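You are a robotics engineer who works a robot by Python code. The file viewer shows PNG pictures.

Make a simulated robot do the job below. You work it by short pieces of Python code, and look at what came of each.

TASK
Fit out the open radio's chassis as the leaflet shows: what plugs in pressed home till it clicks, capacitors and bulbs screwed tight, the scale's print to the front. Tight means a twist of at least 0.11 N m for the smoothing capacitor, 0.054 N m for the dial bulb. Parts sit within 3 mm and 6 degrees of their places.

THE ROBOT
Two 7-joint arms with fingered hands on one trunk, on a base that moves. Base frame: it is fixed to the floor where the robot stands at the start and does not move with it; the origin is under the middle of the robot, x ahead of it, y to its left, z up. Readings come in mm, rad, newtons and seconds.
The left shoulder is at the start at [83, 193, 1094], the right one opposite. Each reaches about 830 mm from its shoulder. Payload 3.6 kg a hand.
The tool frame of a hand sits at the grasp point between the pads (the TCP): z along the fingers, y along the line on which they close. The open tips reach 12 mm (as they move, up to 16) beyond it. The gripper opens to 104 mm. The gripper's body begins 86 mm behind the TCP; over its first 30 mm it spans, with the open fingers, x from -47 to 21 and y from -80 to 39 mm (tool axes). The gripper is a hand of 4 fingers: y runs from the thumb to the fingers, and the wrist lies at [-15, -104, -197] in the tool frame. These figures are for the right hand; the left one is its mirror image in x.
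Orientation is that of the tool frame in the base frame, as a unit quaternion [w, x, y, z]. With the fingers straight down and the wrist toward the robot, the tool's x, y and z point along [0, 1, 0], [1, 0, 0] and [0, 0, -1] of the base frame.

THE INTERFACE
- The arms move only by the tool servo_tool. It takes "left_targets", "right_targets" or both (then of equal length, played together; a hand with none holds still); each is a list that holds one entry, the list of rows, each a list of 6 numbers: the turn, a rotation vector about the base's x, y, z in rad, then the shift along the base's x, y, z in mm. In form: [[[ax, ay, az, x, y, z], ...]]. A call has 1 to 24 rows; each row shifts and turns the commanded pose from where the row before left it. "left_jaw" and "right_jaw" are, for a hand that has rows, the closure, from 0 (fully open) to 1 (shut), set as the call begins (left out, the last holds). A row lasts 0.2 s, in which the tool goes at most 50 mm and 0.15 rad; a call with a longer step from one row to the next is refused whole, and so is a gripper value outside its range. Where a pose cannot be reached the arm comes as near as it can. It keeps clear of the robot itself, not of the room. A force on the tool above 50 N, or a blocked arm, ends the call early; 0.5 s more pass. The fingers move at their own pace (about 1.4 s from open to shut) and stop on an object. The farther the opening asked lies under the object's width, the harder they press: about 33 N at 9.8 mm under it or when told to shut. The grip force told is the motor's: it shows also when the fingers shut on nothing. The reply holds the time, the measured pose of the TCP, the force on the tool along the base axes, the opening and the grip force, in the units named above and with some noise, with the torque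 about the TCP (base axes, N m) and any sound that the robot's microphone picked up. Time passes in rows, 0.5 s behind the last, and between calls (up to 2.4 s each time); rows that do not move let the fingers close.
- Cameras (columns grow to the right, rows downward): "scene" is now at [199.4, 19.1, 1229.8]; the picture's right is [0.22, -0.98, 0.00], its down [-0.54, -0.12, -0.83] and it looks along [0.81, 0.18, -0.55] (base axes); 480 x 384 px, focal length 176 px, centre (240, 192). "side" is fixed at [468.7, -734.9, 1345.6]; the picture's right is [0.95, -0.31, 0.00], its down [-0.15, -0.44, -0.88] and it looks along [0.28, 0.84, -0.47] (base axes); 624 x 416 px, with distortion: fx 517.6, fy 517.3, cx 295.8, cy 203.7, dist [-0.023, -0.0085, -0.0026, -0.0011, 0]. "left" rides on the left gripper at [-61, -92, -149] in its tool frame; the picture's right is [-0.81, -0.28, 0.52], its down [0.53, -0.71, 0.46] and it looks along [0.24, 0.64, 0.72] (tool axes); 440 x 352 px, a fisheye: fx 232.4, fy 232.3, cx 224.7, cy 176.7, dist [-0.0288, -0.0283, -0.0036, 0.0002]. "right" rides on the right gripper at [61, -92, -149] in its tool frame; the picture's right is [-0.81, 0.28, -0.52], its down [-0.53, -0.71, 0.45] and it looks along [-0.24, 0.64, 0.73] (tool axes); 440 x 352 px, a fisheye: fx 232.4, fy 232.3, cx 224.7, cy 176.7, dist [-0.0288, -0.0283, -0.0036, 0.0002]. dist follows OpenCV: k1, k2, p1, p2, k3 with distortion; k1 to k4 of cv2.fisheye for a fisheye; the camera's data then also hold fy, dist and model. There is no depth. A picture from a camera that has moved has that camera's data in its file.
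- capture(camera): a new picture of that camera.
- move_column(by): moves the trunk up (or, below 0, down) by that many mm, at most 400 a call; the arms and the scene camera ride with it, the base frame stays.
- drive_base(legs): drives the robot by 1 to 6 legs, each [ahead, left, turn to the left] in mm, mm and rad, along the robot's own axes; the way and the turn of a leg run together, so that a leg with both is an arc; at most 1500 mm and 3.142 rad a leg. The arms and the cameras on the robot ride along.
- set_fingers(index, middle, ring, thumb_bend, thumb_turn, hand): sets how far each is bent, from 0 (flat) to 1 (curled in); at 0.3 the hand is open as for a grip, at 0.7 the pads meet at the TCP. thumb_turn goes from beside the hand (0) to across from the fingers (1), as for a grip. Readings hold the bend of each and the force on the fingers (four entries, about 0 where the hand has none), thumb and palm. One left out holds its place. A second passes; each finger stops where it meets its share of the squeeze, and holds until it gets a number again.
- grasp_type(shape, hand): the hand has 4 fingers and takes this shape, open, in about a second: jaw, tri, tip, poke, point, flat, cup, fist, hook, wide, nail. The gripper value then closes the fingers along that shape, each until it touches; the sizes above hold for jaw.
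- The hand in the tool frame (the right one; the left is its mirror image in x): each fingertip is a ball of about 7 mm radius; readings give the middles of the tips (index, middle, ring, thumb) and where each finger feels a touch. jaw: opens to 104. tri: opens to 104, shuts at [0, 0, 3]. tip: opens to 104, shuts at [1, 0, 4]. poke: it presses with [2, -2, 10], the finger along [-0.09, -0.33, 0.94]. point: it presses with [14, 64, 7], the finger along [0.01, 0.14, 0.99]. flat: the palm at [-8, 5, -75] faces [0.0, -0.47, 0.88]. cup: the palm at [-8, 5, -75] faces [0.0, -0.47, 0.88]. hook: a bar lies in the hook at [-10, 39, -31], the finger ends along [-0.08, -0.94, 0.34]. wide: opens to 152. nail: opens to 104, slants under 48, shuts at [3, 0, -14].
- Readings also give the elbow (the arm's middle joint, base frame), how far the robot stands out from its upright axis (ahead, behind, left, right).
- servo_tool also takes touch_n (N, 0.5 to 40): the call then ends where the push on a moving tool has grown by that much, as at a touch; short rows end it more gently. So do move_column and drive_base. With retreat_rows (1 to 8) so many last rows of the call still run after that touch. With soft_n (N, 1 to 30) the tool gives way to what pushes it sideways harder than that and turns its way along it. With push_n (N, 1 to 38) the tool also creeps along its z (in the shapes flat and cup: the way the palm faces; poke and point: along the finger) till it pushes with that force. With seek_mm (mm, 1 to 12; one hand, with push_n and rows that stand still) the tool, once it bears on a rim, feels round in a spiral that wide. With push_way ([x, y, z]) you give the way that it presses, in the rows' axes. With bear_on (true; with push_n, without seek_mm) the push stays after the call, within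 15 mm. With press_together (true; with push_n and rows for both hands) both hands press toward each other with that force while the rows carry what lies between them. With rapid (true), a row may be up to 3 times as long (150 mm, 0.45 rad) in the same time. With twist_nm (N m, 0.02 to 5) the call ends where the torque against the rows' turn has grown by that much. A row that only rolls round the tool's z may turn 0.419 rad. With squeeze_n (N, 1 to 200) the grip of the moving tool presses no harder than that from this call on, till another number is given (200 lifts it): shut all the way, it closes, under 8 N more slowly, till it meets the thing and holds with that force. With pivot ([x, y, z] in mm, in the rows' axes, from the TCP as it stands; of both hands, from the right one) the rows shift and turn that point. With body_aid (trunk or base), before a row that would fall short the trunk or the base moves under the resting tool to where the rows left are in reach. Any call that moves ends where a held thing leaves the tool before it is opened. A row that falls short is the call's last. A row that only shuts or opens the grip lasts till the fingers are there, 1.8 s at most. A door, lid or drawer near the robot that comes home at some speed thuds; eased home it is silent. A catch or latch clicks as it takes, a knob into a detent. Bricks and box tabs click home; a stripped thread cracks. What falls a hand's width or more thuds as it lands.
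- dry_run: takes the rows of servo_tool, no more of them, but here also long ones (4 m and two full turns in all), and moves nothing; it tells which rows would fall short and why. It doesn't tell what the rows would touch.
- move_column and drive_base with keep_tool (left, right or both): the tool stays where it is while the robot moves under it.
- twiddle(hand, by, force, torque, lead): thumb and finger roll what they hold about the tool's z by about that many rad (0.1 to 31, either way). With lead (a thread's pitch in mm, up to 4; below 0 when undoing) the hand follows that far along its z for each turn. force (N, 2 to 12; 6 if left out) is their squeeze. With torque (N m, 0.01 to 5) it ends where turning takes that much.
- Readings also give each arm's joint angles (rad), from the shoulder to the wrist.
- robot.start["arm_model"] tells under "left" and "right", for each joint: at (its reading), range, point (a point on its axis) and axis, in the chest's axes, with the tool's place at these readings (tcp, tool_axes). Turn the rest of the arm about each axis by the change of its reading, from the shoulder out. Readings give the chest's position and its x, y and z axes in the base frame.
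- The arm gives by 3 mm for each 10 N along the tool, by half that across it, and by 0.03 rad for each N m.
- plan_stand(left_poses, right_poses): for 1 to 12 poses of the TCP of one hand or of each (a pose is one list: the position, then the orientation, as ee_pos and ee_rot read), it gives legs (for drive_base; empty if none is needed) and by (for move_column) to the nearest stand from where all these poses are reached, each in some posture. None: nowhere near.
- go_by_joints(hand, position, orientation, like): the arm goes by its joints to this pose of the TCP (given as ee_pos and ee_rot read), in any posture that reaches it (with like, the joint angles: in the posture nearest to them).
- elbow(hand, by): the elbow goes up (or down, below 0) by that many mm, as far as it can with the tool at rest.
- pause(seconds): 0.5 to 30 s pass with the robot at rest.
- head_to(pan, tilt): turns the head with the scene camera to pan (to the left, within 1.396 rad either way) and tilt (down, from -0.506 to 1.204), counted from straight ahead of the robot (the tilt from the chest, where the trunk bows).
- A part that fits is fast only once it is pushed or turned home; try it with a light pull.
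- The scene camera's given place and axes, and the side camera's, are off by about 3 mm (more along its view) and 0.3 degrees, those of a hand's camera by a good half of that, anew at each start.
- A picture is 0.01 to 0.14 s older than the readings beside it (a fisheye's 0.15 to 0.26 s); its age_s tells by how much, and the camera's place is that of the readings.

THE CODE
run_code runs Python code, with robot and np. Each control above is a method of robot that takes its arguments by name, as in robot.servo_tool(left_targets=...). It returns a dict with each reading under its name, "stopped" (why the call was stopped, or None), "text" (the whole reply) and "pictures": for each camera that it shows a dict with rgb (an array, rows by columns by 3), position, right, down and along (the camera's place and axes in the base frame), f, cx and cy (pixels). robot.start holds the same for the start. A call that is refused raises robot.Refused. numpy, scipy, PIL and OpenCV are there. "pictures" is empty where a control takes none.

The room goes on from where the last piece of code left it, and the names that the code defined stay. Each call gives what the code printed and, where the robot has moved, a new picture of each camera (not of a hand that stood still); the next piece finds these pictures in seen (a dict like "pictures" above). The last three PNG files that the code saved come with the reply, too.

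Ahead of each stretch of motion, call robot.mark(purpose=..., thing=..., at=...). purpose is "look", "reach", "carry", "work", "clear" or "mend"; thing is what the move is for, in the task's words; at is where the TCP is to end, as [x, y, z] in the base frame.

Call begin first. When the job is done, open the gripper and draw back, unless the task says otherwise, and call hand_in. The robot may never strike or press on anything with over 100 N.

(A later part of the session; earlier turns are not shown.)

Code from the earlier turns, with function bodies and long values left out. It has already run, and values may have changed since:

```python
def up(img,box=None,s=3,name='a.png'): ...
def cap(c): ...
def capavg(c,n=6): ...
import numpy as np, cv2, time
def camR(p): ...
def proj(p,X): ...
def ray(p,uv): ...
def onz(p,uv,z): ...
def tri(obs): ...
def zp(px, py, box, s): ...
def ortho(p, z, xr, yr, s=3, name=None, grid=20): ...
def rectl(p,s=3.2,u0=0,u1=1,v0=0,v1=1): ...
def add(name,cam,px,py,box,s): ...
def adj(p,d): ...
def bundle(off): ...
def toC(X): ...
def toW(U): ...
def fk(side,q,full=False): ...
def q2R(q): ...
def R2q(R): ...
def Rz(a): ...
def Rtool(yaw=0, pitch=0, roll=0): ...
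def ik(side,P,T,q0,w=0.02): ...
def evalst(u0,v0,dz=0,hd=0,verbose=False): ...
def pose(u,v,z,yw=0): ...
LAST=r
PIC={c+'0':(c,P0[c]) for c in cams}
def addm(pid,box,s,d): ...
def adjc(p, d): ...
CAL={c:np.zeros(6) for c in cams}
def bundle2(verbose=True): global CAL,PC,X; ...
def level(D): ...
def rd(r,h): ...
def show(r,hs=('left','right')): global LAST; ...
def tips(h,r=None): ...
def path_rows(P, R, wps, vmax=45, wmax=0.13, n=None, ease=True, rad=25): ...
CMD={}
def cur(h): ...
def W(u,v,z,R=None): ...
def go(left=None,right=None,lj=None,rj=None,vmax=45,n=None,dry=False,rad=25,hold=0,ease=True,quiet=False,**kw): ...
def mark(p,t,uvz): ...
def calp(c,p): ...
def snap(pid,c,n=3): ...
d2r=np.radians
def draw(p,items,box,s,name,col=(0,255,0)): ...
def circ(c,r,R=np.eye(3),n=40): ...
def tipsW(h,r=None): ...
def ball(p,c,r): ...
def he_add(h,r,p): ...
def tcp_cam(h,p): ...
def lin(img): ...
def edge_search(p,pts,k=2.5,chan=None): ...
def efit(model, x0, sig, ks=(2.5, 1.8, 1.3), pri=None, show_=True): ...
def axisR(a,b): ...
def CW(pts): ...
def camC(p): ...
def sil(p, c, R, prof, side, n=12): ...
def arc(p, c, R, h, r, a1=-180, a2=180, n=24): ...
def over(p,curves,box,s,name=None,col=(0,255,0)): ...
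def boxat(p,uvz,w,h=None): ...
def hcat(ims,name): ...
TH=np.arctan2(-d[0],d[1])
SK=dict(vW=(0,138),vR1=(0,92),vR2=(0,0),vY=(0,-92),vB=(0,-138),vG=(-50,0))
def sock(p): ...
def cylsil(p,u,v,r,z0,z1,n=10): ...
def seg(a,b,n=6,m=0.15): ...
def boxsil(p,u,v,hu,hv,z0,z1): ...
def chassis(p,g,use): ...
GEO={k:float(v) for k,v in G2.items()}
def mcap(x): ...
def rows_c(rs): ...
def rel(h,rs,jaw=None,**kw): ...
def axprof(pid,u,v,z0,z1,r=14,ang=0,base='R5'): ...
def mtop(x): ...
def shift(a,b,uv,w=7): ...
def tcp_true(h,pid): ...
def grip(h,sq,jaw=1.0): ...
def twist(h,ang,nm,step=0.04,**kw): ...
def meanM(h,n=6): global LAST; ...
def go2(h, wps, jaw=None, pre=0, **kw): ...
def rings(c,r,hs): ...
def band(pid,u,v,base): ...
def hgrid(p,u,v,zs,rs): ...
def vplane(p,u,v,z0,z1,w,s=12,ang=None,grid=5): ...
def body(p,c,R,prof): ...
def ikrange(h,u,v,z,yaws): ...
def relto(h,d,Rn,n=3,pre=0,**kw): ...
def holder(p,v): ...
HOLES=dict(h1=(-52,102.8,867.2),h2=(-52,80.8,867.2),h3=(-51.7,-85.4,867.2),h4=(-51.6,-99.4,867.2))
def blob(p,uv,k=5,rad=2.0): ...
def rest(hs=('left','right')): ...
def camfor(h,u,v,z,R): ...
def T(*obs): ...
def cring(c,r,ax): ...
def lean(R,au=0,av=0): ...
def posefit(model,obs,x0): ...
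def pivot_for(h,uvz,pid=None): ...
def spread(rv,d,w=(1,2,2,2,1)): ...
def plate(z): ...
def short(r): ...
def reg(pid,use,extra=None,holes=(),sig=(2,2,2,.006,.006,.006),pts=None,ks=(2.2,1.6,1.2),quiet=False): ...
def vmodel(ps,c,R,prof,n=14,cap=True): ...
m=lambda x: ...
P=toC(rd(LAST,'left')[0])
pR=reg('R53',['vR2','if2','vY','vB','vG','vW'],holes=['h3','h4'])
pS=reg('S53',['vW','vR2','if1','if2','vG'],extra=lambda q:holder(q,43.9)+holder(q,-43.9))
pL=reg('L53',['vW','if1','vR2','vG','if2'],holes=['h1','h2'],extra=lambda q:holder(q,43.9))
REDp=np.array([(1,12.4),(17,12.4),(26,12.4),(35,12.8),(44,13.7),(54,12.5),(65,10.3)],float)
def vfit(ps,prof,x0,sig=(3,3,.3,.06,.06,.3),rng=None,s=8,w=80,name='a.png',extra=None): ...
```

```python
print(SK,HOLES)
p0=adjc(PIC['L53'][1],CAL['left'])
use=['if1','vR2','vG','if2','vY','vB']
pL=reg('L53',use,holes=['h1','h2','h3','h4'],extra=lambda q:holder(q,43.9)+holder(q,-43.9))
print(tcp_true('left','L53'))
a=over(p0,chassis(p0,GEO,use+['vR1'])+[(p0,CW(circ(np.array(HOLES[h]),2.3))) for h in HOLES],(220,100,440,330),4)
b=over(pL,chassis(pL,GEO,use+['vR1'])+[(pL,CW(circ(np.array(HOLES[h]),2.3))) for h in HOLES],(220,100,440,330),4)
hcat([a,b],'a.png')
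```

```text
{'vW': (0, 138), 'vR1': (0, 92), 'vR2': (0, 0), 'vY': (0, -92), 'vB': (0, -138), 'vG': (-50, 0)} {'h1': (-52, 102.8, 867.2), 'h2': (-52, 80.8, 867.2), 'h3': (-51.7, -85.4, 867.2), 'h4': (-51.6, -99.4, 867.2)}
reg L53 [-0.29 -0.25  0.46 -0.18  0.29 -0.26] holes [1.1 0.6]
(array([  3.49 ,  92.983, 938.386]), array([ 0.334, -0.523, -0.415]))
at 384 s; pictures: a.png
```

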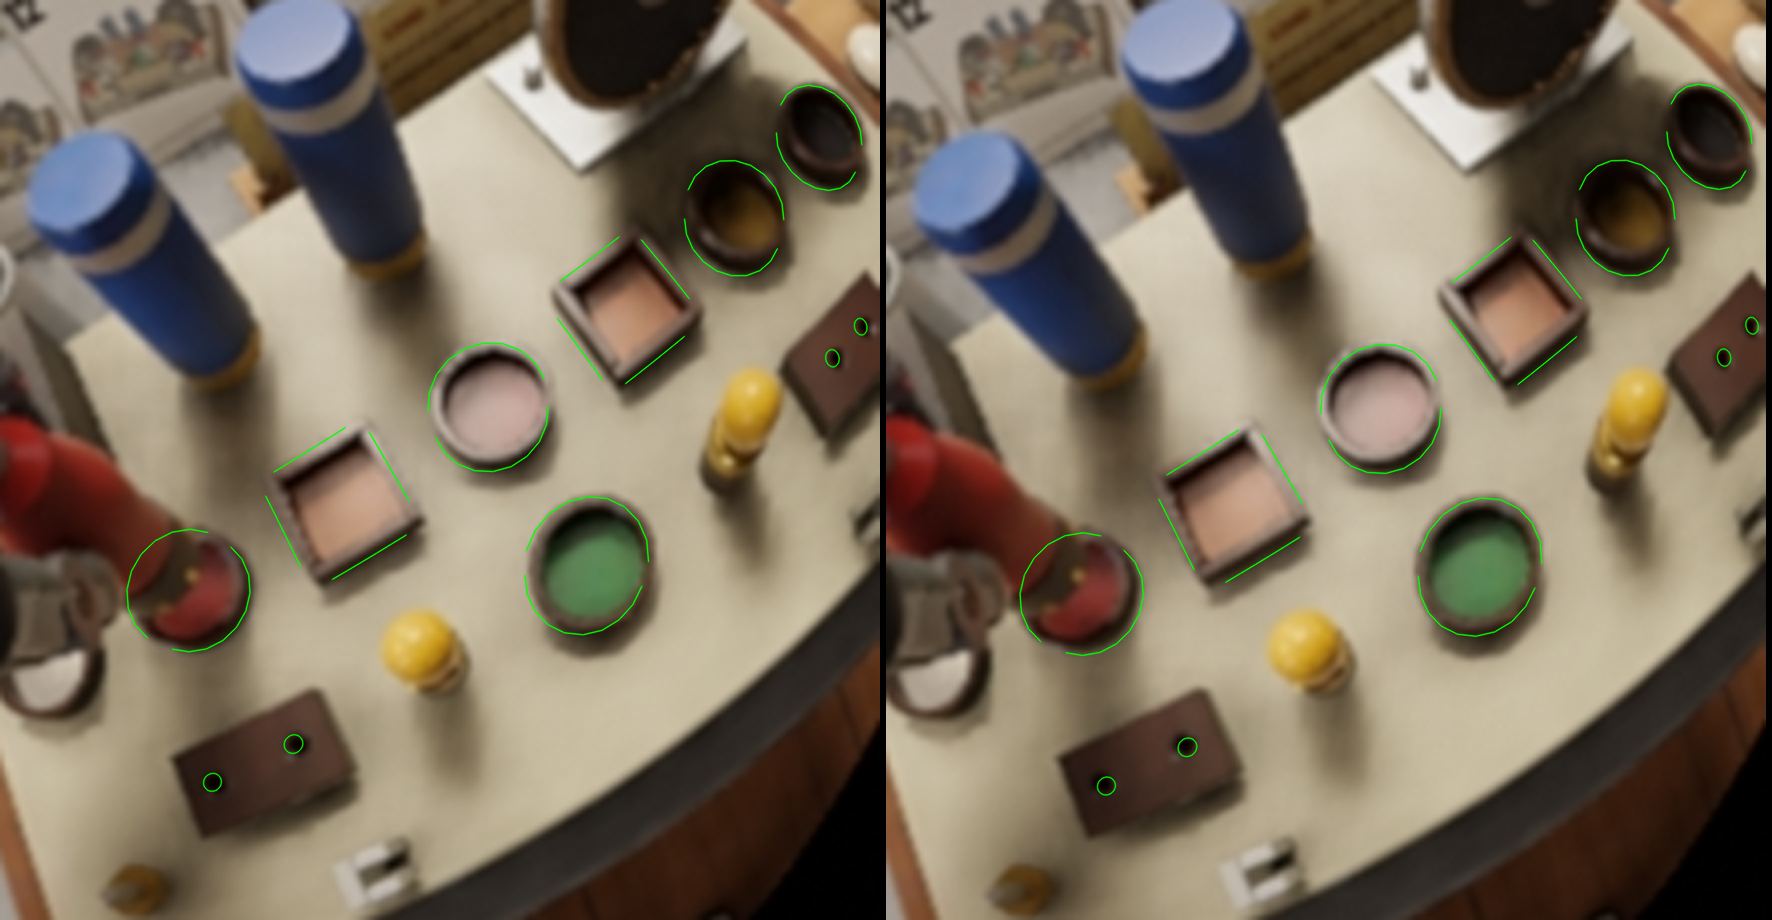

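```python
x=vfit([(pL,(1,),(3,60)),(pS,(1,-1),(3,38)),(pR,(1,-1),(3,38)),(pS,(1,-1),(52,65)),(pR,(-1,),(52,65))],REDp,[2,92,885.5],s=7,name='b.png')
hcat([vplane(p,*x[:2],850,975,30,s=7) for p in [pL,pS,pR]],'a.png')
for p in (pL,pS,pR): print(camC(p).round())
```

```text
fit [  2.11  92.01 885.56  -0.02  -0.05   0.18] sd [0.63 0.68 0.32 0.02 0.02 0.15] medres 0.18176208643468905
foot [  2.11  92.01 885.56] lean deg (+u,+v) [-1.3 -2.9]
[ -86.   31. 1085.]
[-504. -606. 1344.]
[-141. -236. 1104.]
at 384 s; pictures: b.png, a.png
```

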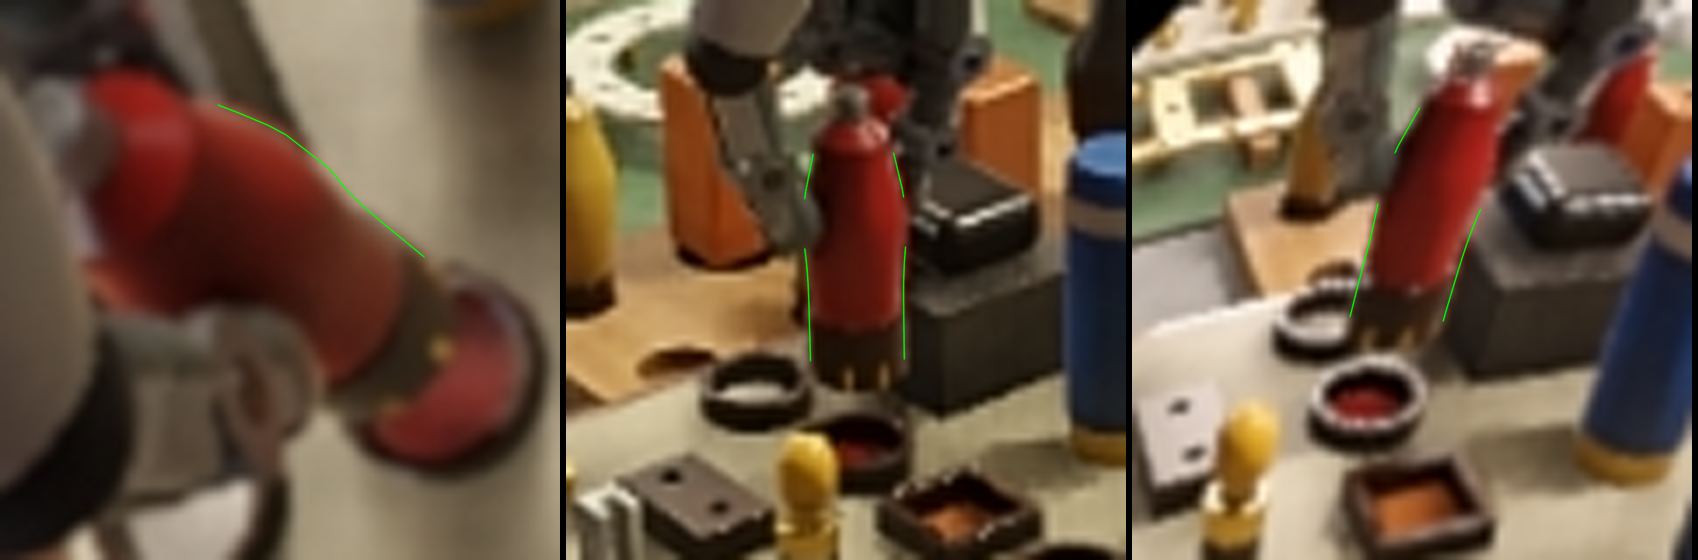

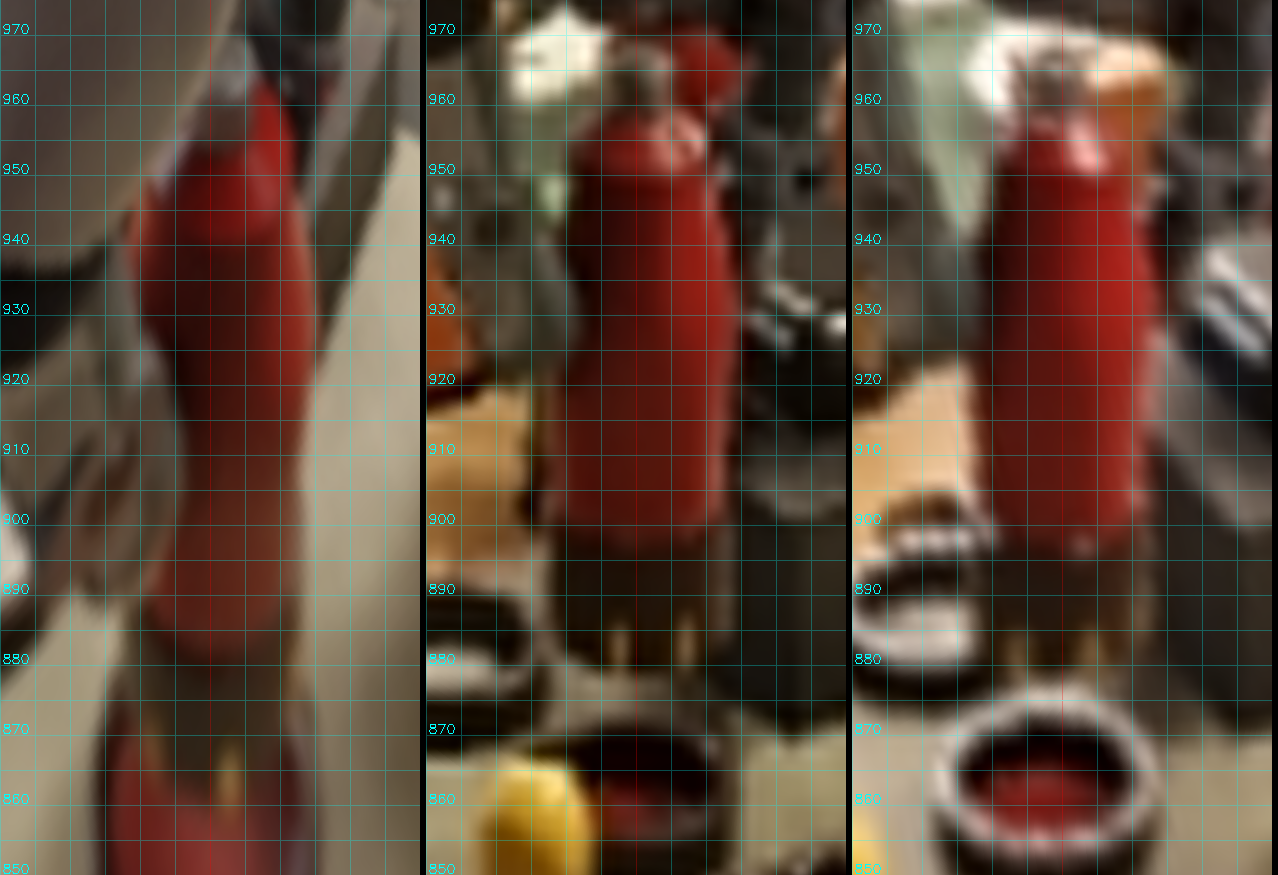

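```python
mark('carry','red valve',(0,94,909))
piv=[float(a) for a in Rz(TH)@np.array([-1.4,-1,-52.])]
rv=np.radians([-2.0,1.0,0])
r=rel('left',[tuple(rv/2)+(-1.0,0,-4),tuple(rv/2)+(-1.0,0,-7),(0,0,-5)],pivot=piv,squeeze_n=30)
r=rel('left',[(0,0,-2)]*8,touch_n=3); tips('left')
```

```text
t 385.4 stopped: None left joints allow a turn about the tool's z of: [4.014, -1.745]
  l uvz [  1.8  94.3 921. ] rot [-1.9  0.5 -0.2] F [-0.9 -0.3  0.6] M [-0.013 -0.006  0.02 ] w 19.9 g 13.2 ff [12.7, 0.0, 0.0, 0.0, 12.5, 0.0]
t 387.6 stopped: stopped in row 8 (left hand): the force on the tool changed by as much as was asked; the commanded pose now lies on the row's line, as far along as the tool got left joints allow a turn about the tool's z of: [4.014, -1.745] | heard: snap | stopped in row 8 (left hand): the force on the tool changed by as much as was asked; the commanded pose now lies on the row's line, as far along as the tool got
  l uvz [  2.1  95.4 908. ] rot [-1.9  0.5 -0.2] F [-0.1 -1.6 -0.6] M [-0.03  -0.021  0.03 ] w 18.7 g 18.3 ff [16.5, 0.0, 0.1, 0.1, 16.1, 0.0]
  tips [[-0.8, 14.9, 4.7], [8.0, -2.0, -58.5], [25.0, -4.5, -65.2], [-1.2, -19.2, 2.1]] bend [0.63, 1.0, 1.0, 0.61, 1.0] q [2.367, 0.695, -1.772, 2.215, 1.026, -1.386, 1.62] elbow [-149.  403. 1144.]
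at 388 s; pictures: scene, left, side
```

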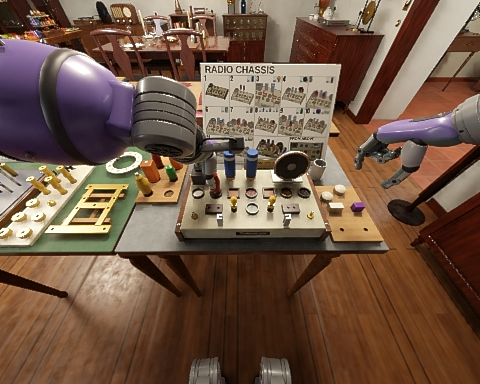

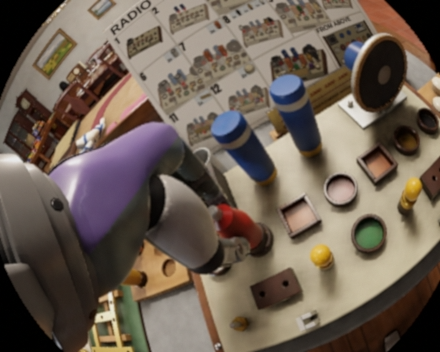

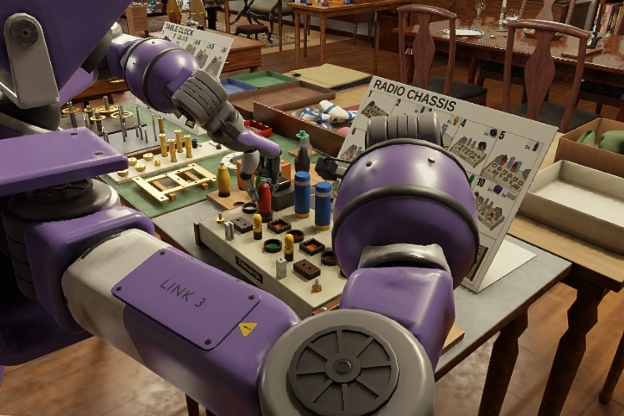

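```python
mark('work','red valve',(2,95,909))
r=rel('left',[(0,0,0.7),(0,0,0.7),(0,0,0),(0,0,0),(0,0,0)])
```

```text
t 388.8 stopped: None left joints allow a turn about the tool's z of: [4.014, -1.745]
  l uvz [  1.9  95.4 908.5] rot [-1.6  0.6 -0.2] F [-2.6  0.4 -5.5] M [ 0.024 -0.074  0.02 ] w 17.0 g 30.1 ff [25.3, 0.1, 0.0, 0.0, 25.8, 0.0]
   meanF [-0.23 -0.17 -4.62]
at 389 s; pictures: scene, side
```

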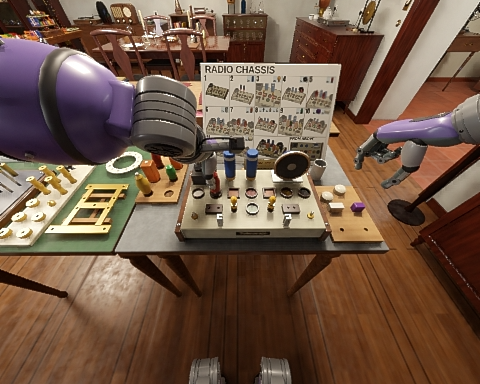

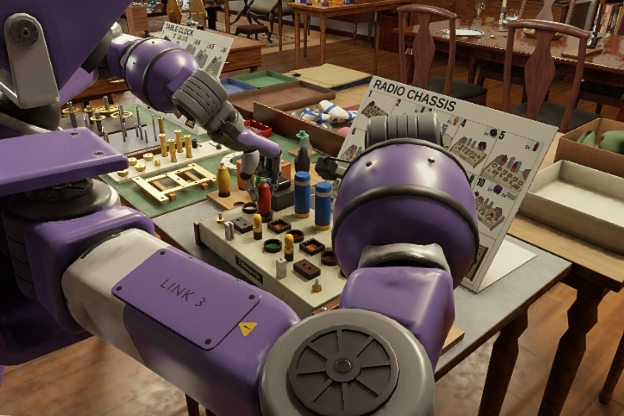

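```python
mark('clear','red valve',(2,95,965))
P=toC(rd(LAST,'left')[0]); CMD.pop('left',None)
r=go2('left',[W(P[0],P[1],975),W(110,230,960,Rtool(d2r(-35))),W(161.5,298.5,915,Rtool(d2r(-45)))],jaw=0.6,pre=2,rad=18,hold=1)
mark('reach','red valve',(161.5,298.5,857))
for pid,c in [('L54','left'),('R54','right'),('S54','side')]: snap(pid,c,3)
pL=PC['L54']; pR=reg('R54',['vR2','if2','vY','vB','vG','if1'],holes=['h3','h4']); pS=reg('S54',['vW','vR2','if1','if2','vG'],extra=lambda q:holder(q,43.9)+holder(q,-43.9))
hcat([vplane(p,0,92,850,950,25,s=7) for p in [pS,pR]]+[vplane(p,161,299,800,900,30,s=7) for p in [pL,pS]],'a.png')
```

```text
t 393.2 stopped: None left joints allow a turn about the tool's z of: [0.698, -2.793]
  l uvz [162.1 300.2 916.1] rot [ -0.2   0.1 -45. ] F [-1.6  0.3  0.9] M [ 0.028 -0.011 -0.02 ] w 41.7 g 0.2 ff [0.0, 0.1, 0.0, 0.0, 0.0, 0.1]
reg R54 [-0.74  1.52  0.23 -0.04  0.02  0.04] holes [0.1 0.4]
reg S54 [-0.22  0.12  3.3  -0.03 -0.03 -0.1 ] holes []
at 393 s; pictures: scene, left, side, a.png
```

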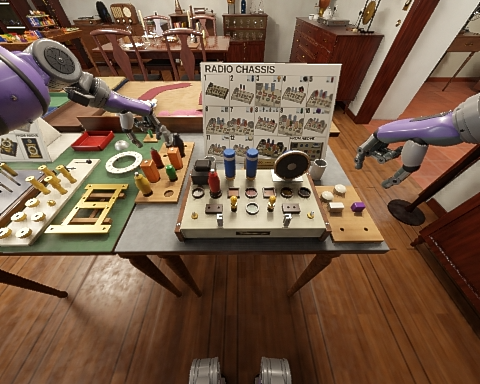

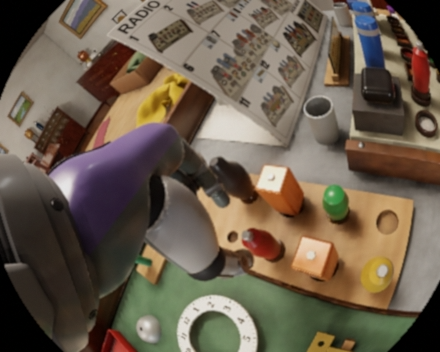

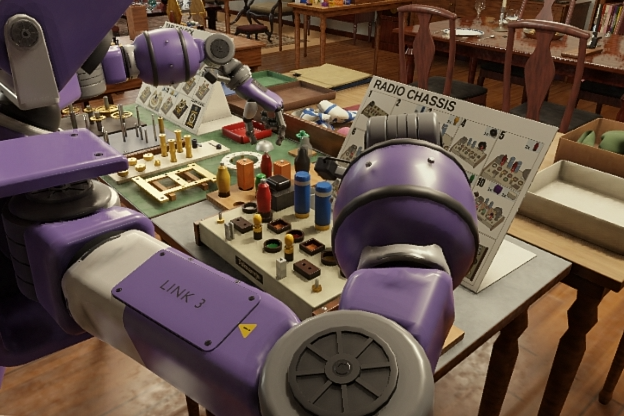

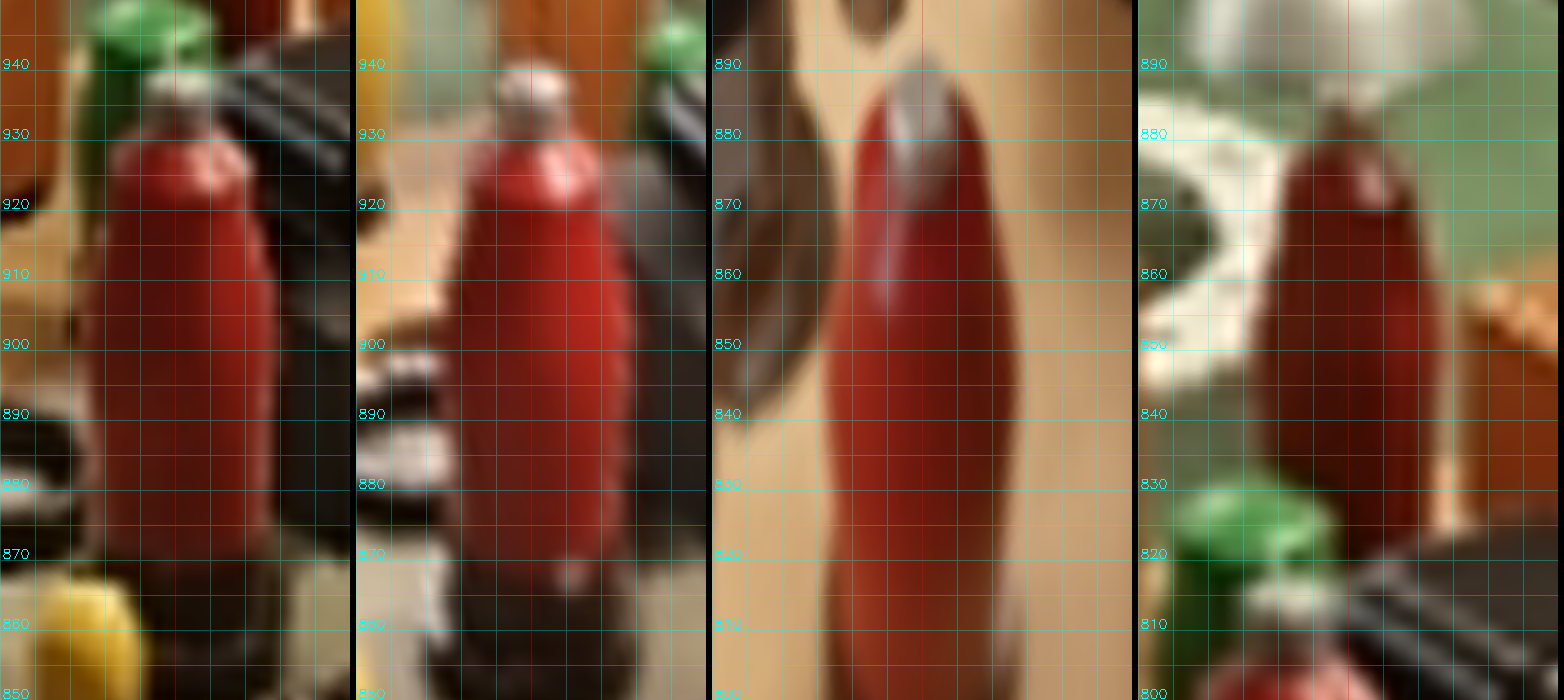

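```python
CMD.pop('left',None)
r=rel('left',[(0.3,-1.9,-9),(0,0,-18),(0,0,-18),(0,0,-10),(0,0,-4)])
if not short(r): r=grip('left',20)
```

```text
t 394.4 stopped: None left joints allow a turn about the tool's z of: [0.698, -2.793]
  l uvz [160.7 298.  858.3] rot [ -0.2   0.  -44.9] F [ 0.7  0.2 -0.1] M [-0.021  0.03   0.03 ] w 41.7 g 0.1 ff [0.1, 0.1, 0.0, 0.0, 0.0, 0.0]
t 396.1 stopped: None left joints allow a turn about the tool's z of: [0.698, -2.793]
  l uvz [160.7 298.  858.4] rot [ -0.2   0.  -44.9] F [-0.1  0.2 -0.2] M [-0.002  0.022  0.   ] w 17.0 g 20.3 ff [19.6, 0.1, 0.0, 0.1, 19.6, 0.0]
  tips [[-2.0, 14.3, 4.6], [8.8, -2.8, -52.5], [25.1, -6.2, -60.4], [-0.3, -19.5, 3.1]] bend [0.64, 0.97, 0.99, 0.6, 1.0] q [2.072, 0.883, -1.574, 1.197, 1.894, -0.932, -0.588] elbow [-185.  447. 1078.]
  touch [[-1.9, 10.5, 3.7], None, None, [0.3, -15.1, 2.3]] meanF [0.19 0.08 0.29]
at 396 s; pictures: scene, left, side
```

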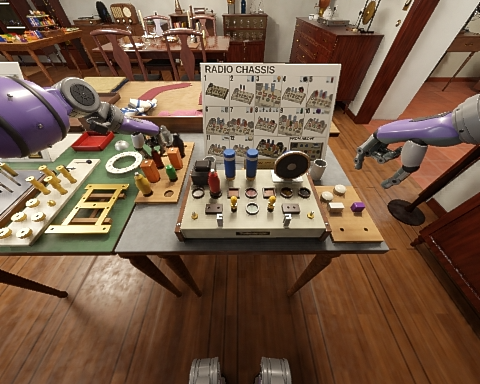

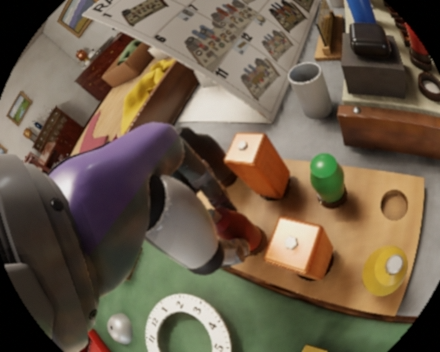

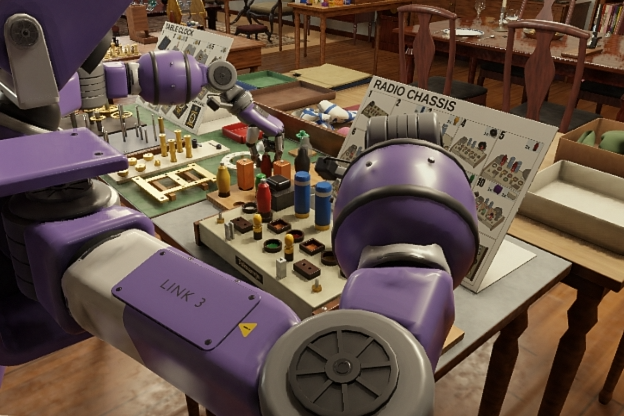

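```python
snap('L55','left',3); snap('S55','side',3)
mark('carry','red valve',(1,0,934))
P=toC(rd(LAST,'left')[0]); CMD.pop('left',None)
r=go2('left',[W(P[0],P[1],970),W(90,170,1010,Rtool(d2r(-45))),W(1,12,1010),W(1,-0.5,975),W(1,-0.5,934)],rad=18,hold=1)
tips('left')
for pid,c in [('L56','left'),('R56','right'),('S56','side')]: snap(pid,c,3)
pL=reg('L56',['if2','vY','vB','vG'],holes=['h3','h4'],extra=lambda q:holder(q,-43.9)); pR=reg('R56',['if2','vY','vB','vG','vW'],holes=['h3','h4']); pS=reg('S56',['vW','if1','if2','vG'],extra=lambda q:holder(q,43.9)+holder(q,-43.9))
print(tcp_true('left','L56'))
x=vfit([(pL,(1,),(3,60)),(pS,(1,-1),(3,38)),(pR,(1,-1),(3,38)),(pS,(1,-1),(52,65)),(pR,(-1,),(52,65))],REDp,[0,0,882],s=7,name='b.png')
hcat([vplane(p,0,0,850,975,30,s=7) for p in [pL,pS,pR]],'a.png')
```

```text
t 399.4 stopped: None left joints allow a turn about the tool's z of: [3.142, -2.967]
  l uvz [  1.3  -1.7 932.5] rot [ -0.2   0.1 -45.3] F [ 0.4  0.1 -0.9] M [-0.007 -0.019 -0.01 ] w 17.0 g 19.9 ff [18.2, 0.0, 0.1, 0.1, 18.3, 0.0]
  tips [[-2.0, 14.3, 4.6], [9.1, -1.2, -58.5], [25.0, -3.9, -66.1], [-2.0, -19.8, 3.0]] bend [0.64, 1.0, 1.0, 0.6, 1.0] q [2.391, 0.56, -1.726, 2.007, 1.304, -0.967, 0.799] elbow [-131.  362. 1157.]
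reg L56 [-0.88 -0.16 -0.17 -0.11 -0.01 -0.06] holes [0.7 0.6]
reg R56 [ 0.11  2.78  0.56 -0.29  0.28 -0.02] holes [0.2 0.1]
reg S56 [-0.75 -0.14  2.2  -0.02 -0.07 -0.1 ] holes []
(array([  1.064,  -2.55 , 933.282]), array([ -0.299,   0.016, -45.318]))
fit [ -2.53  -1.78 882.08   0.01   0.01   0.03] sd [0.41 0.35 0.35 0.01 0.01 0.15] medres 0.27476540484487044
foot [ -2.53  -1.78 882.08] lean deg (+u,+v) [0.4 0.5]
at 399 s; pictures: scene, left, side, b.png, a.png
```

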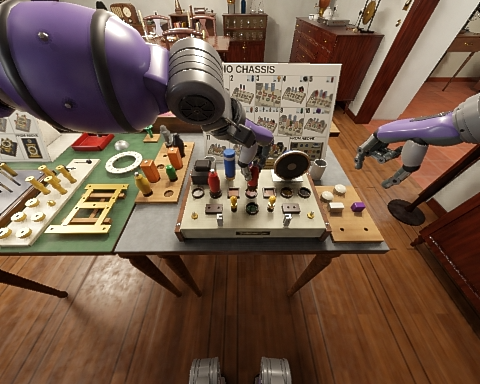

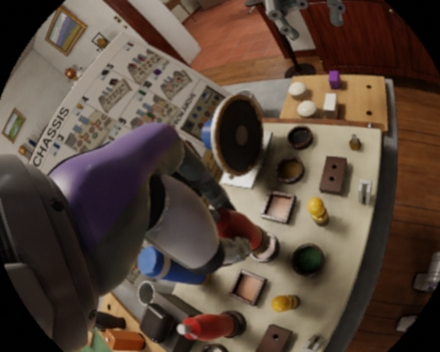

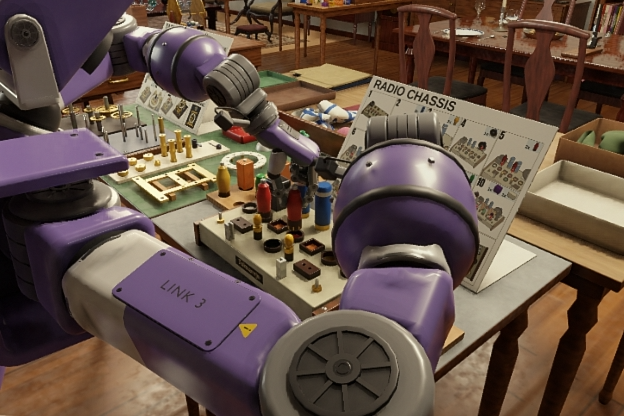

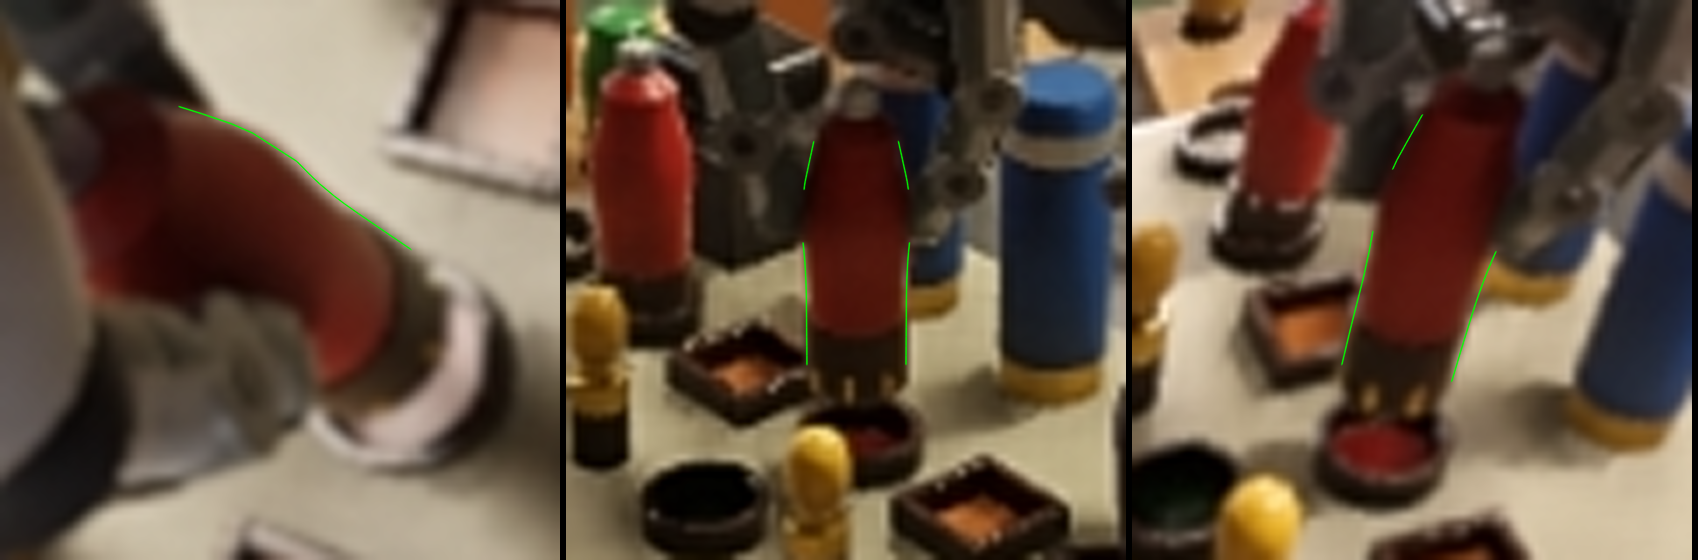

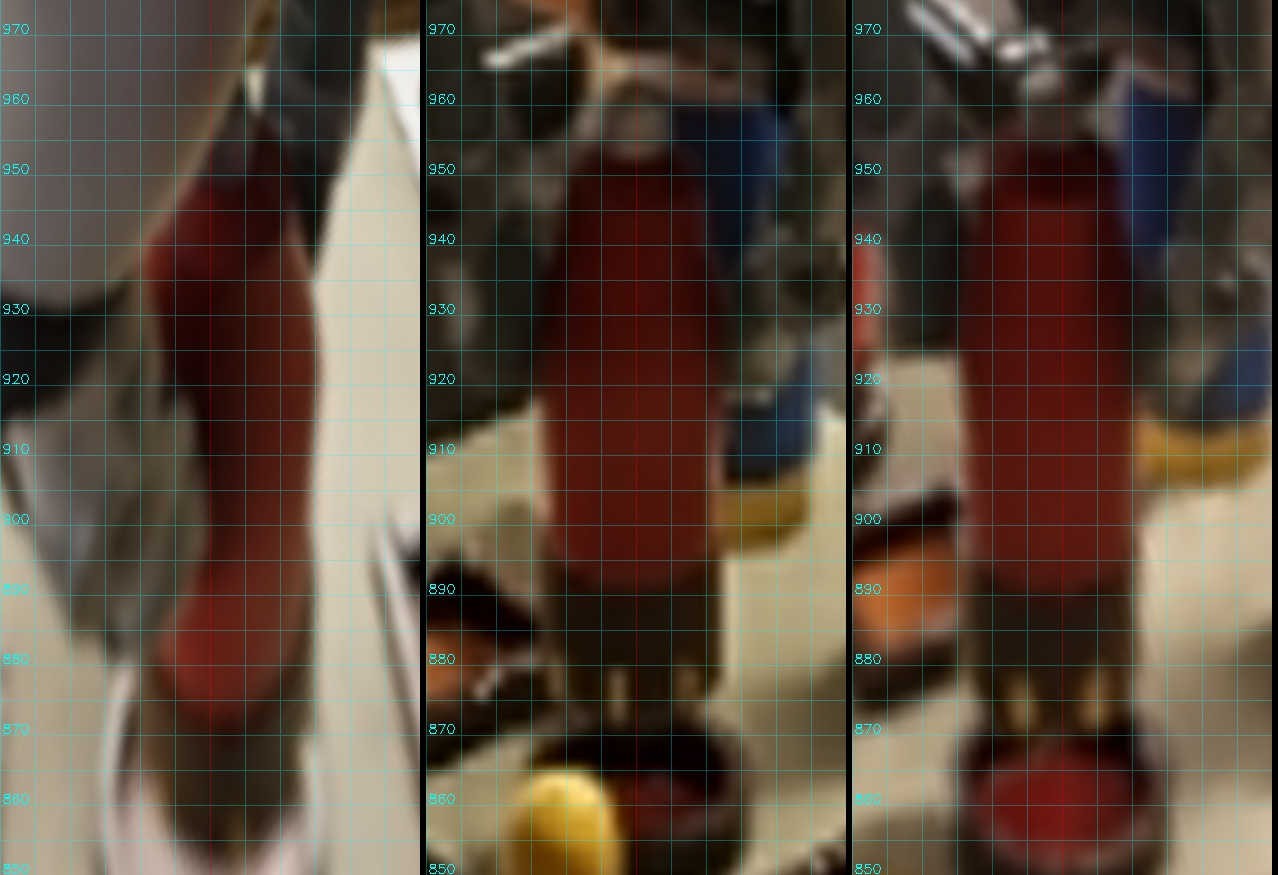

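```python
mark('work','red valve',(3.3,0,908))
r=rel('left',[(2.1,1.7,-4),(0,0,-8)],squeeze_n=25)
r=rel('left',[(0,0,-2)]*9,touch_n=4); tips('left')
```

```text
t 400.2 stopped: None left joints allow a turn about the tool's z of: [3.142, -2.967]
  l uvz [  4.1   1.3 921. ] rot [ -0.2   0.1 -45.2] F [-0.   0.5  0.4] M [-0.017 -0.015  0.01 ] w 16.6 g 25.3 ff [23.0, 0.0, 0.0, 0.1, 23.0, 0.1]
t 402.5 stopped: stopped in row 9 (left hand): the force on the tool changed by as much as was asked; the commanded pose now lies on the row's line, as far along as the tool got left joints allow a turn about the tool's z of: [3.316, -2.967] | heard: snap | stopped in row 9 (left hand): the force on the tool changed by as much as was asked; the commanded pose now lies on the row's line, as far along as the tool got
  l uvz [  2.3  -0.  909. ] rot [ -0.2   0.1 -45.2] F [-2.5 -0.4 -1.5] M [-0.007 -0.019  0.02 ] w 16.3 g 25.2 ff [23.3, 0.0, 0.0, 0.1, 24.6, 0.0]
  tips [[0.1, 14.4, 4.2], [9.1, -1.2, -58.5], [25.0, -3.9, -66.1], [-2.2, -18.4, 3.4]] bend [0.64, 1.0, 1.0, 0.61, 1.0] q [2.339, 0.562, -1.745, 2.009, 1.232, -0.946, 0.817] elbow [-129.  363. 1143.]
at 402 s; pictures: scene, left, side
```

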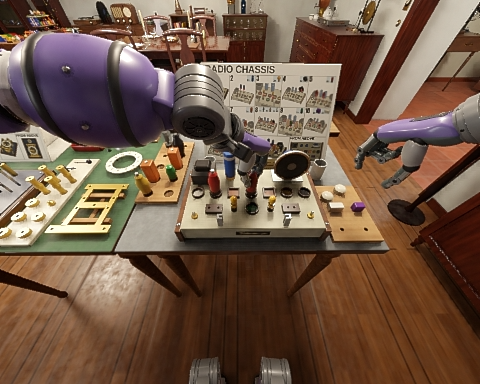

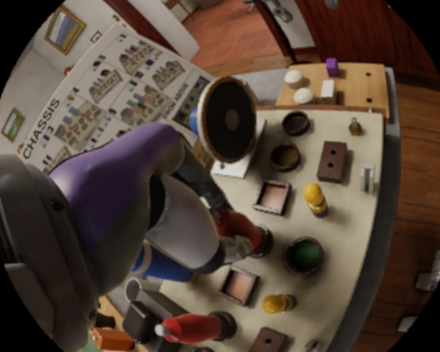

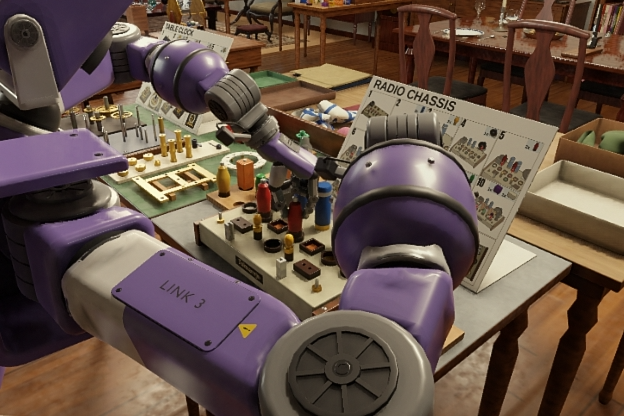

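```python
r=rel('left',[(0,0,0.8),(0,0,0),(0,0,0),(0,0,0)])
p=PC['L53']; a=cv2.resize(p['rgb'][20:150,160:290],None,fx=7,fy=7,interpolation=cv2.INTER_CUBIC)
p=PC['L55']; b=cv2.resize(p['rgb'][50:130,270:350],None,fx=10,fy=10,interpolation=cv2.INTER_CUBIC)
hcat([a,b],'a.png')
ims=[vplane(PC[k],143,125,785,875,28,s=7) for k in ['L54','L55','L51']]
hcat(ims,'b.png')
```

```text
t 403.3 stopped: None left joints allow a turn about the tool's z of: [3.316, -2.967]
  l uvz [  2.3  -0.1 909.2] rot [ -0.3   0.2 -45.2] F [-2.6 -0.1 -2.3] M [-0.032  0.002  0.05 ] w 15.6 g 24.8 ff [23.0, 0.0, 0.1, 0.0, 24.8, 0.1]
   meanF [-2.87 -0.58 -1.7 ]
at 403 s; pictures: scene, side, a.png, b.png
```

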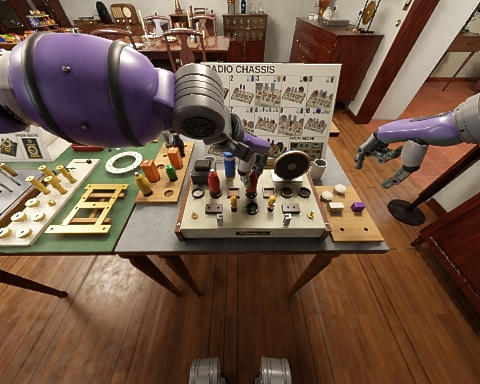

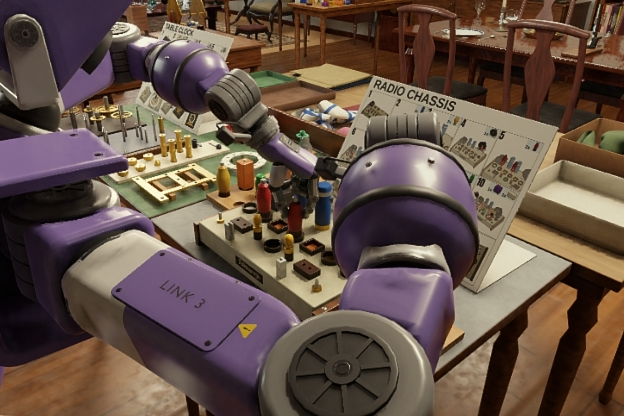

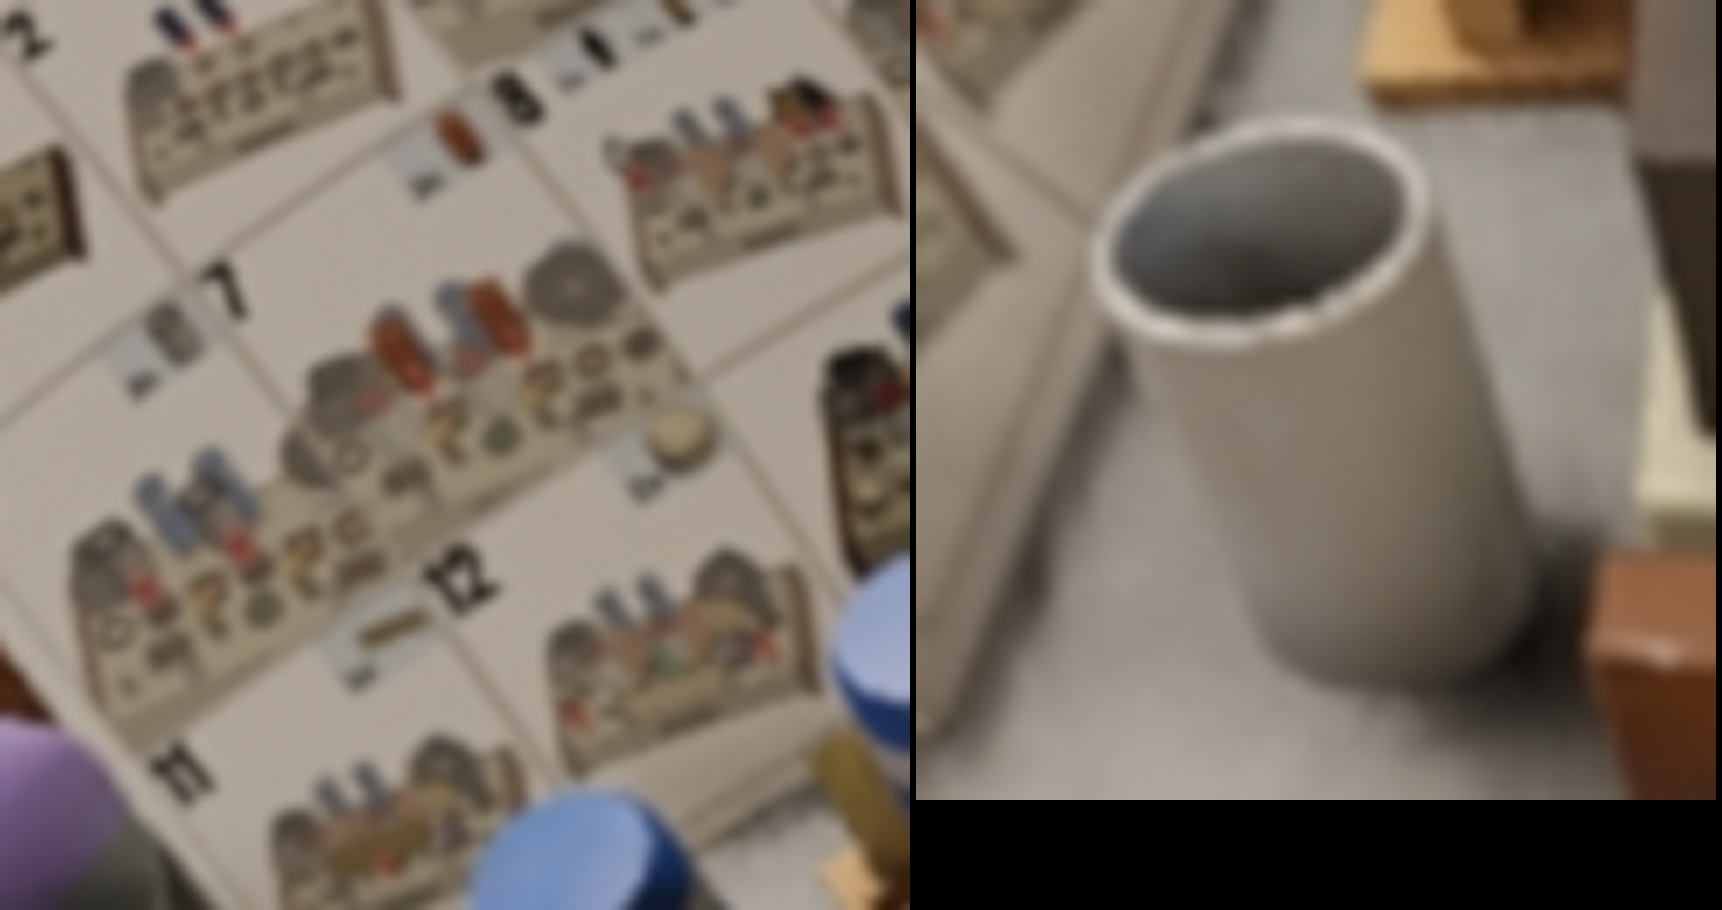

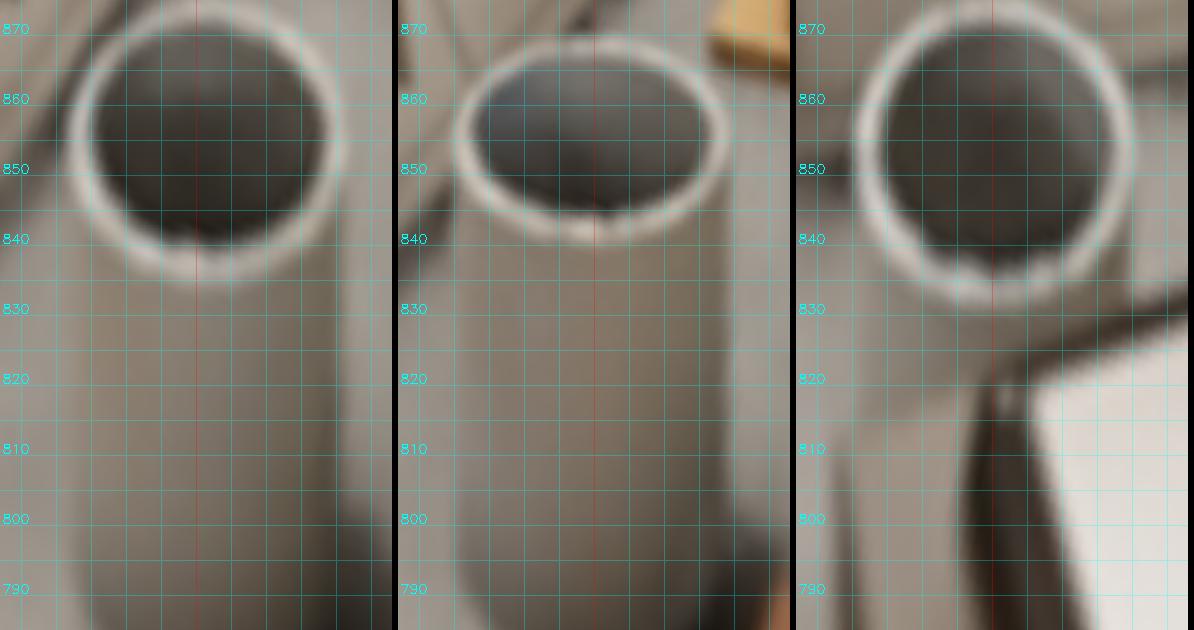

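```python
mark('reach','screening can',(143,125,850))
P=toC(rd(LAST,'left')[0]); CMD.pop('left',None)
wp=[W(P[0]-1,P[1],980),W(120,110,975,Rtool(d2r(-85))),W(143,124,930,Rtool(d2r(-90))),W(143,124,888)]
r=go2('left',wp,rad=18,dry=True)
if not short(r):
    r=go2('left',wp,jaw=0.5,pre=2,rad=18,hold=1)
    for pid,c in [('L57','left'),('R57','right'),('S57','side')]: snap(pid,c,3)
    pL=PC['L57']; pR=reg('R57',['if2','vY','vB','vG','if1'],holes=['h3','h4']); pS=reg('S57',['vW','if1','if2','vG'],extra=lambda q:holder(q,43.9)+holder(q,-43.9))
    hcat([vplane(p,0,0,850,950,25,s=7) for p in [pS,pR]]+[vplane(p,143,125,790,890,35,s=7) for p in [pL]],'a.png')
```

```text
11 rows; ['every row is in reach', 'left fingertips at the last pose, as now bent (base frame): [[808.0, 173.0, 885.0], [811.0, 191.0, 948.0], [825.0, 199.0, 955.0], [794.0, 203.0, 886.0]]']
t 407.6 stopped: None left joints allow a turn about the tool's z of: [0.349, -3.316]
  l uvz [143.2 123.3 888.5] rot [  0.3  -0.6 -89.6] F [-0.3  0.6  0.8] M [-0.017 -0.015 -0.02 ] w 52.2 g 0.1 ff [0.0, 0.0, 0.1, 0.0, 0.0, 0.0]
reg R57 [-0.85  1.66  0.29 -0.04  0.07 -0.  ] holes [0.1 0.2]
reg S57 [-0.68  0.05  1.25 -0.03 -0.07 -0.14] holes []
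at 408 s; pictures: scene, left, side, a.png
```

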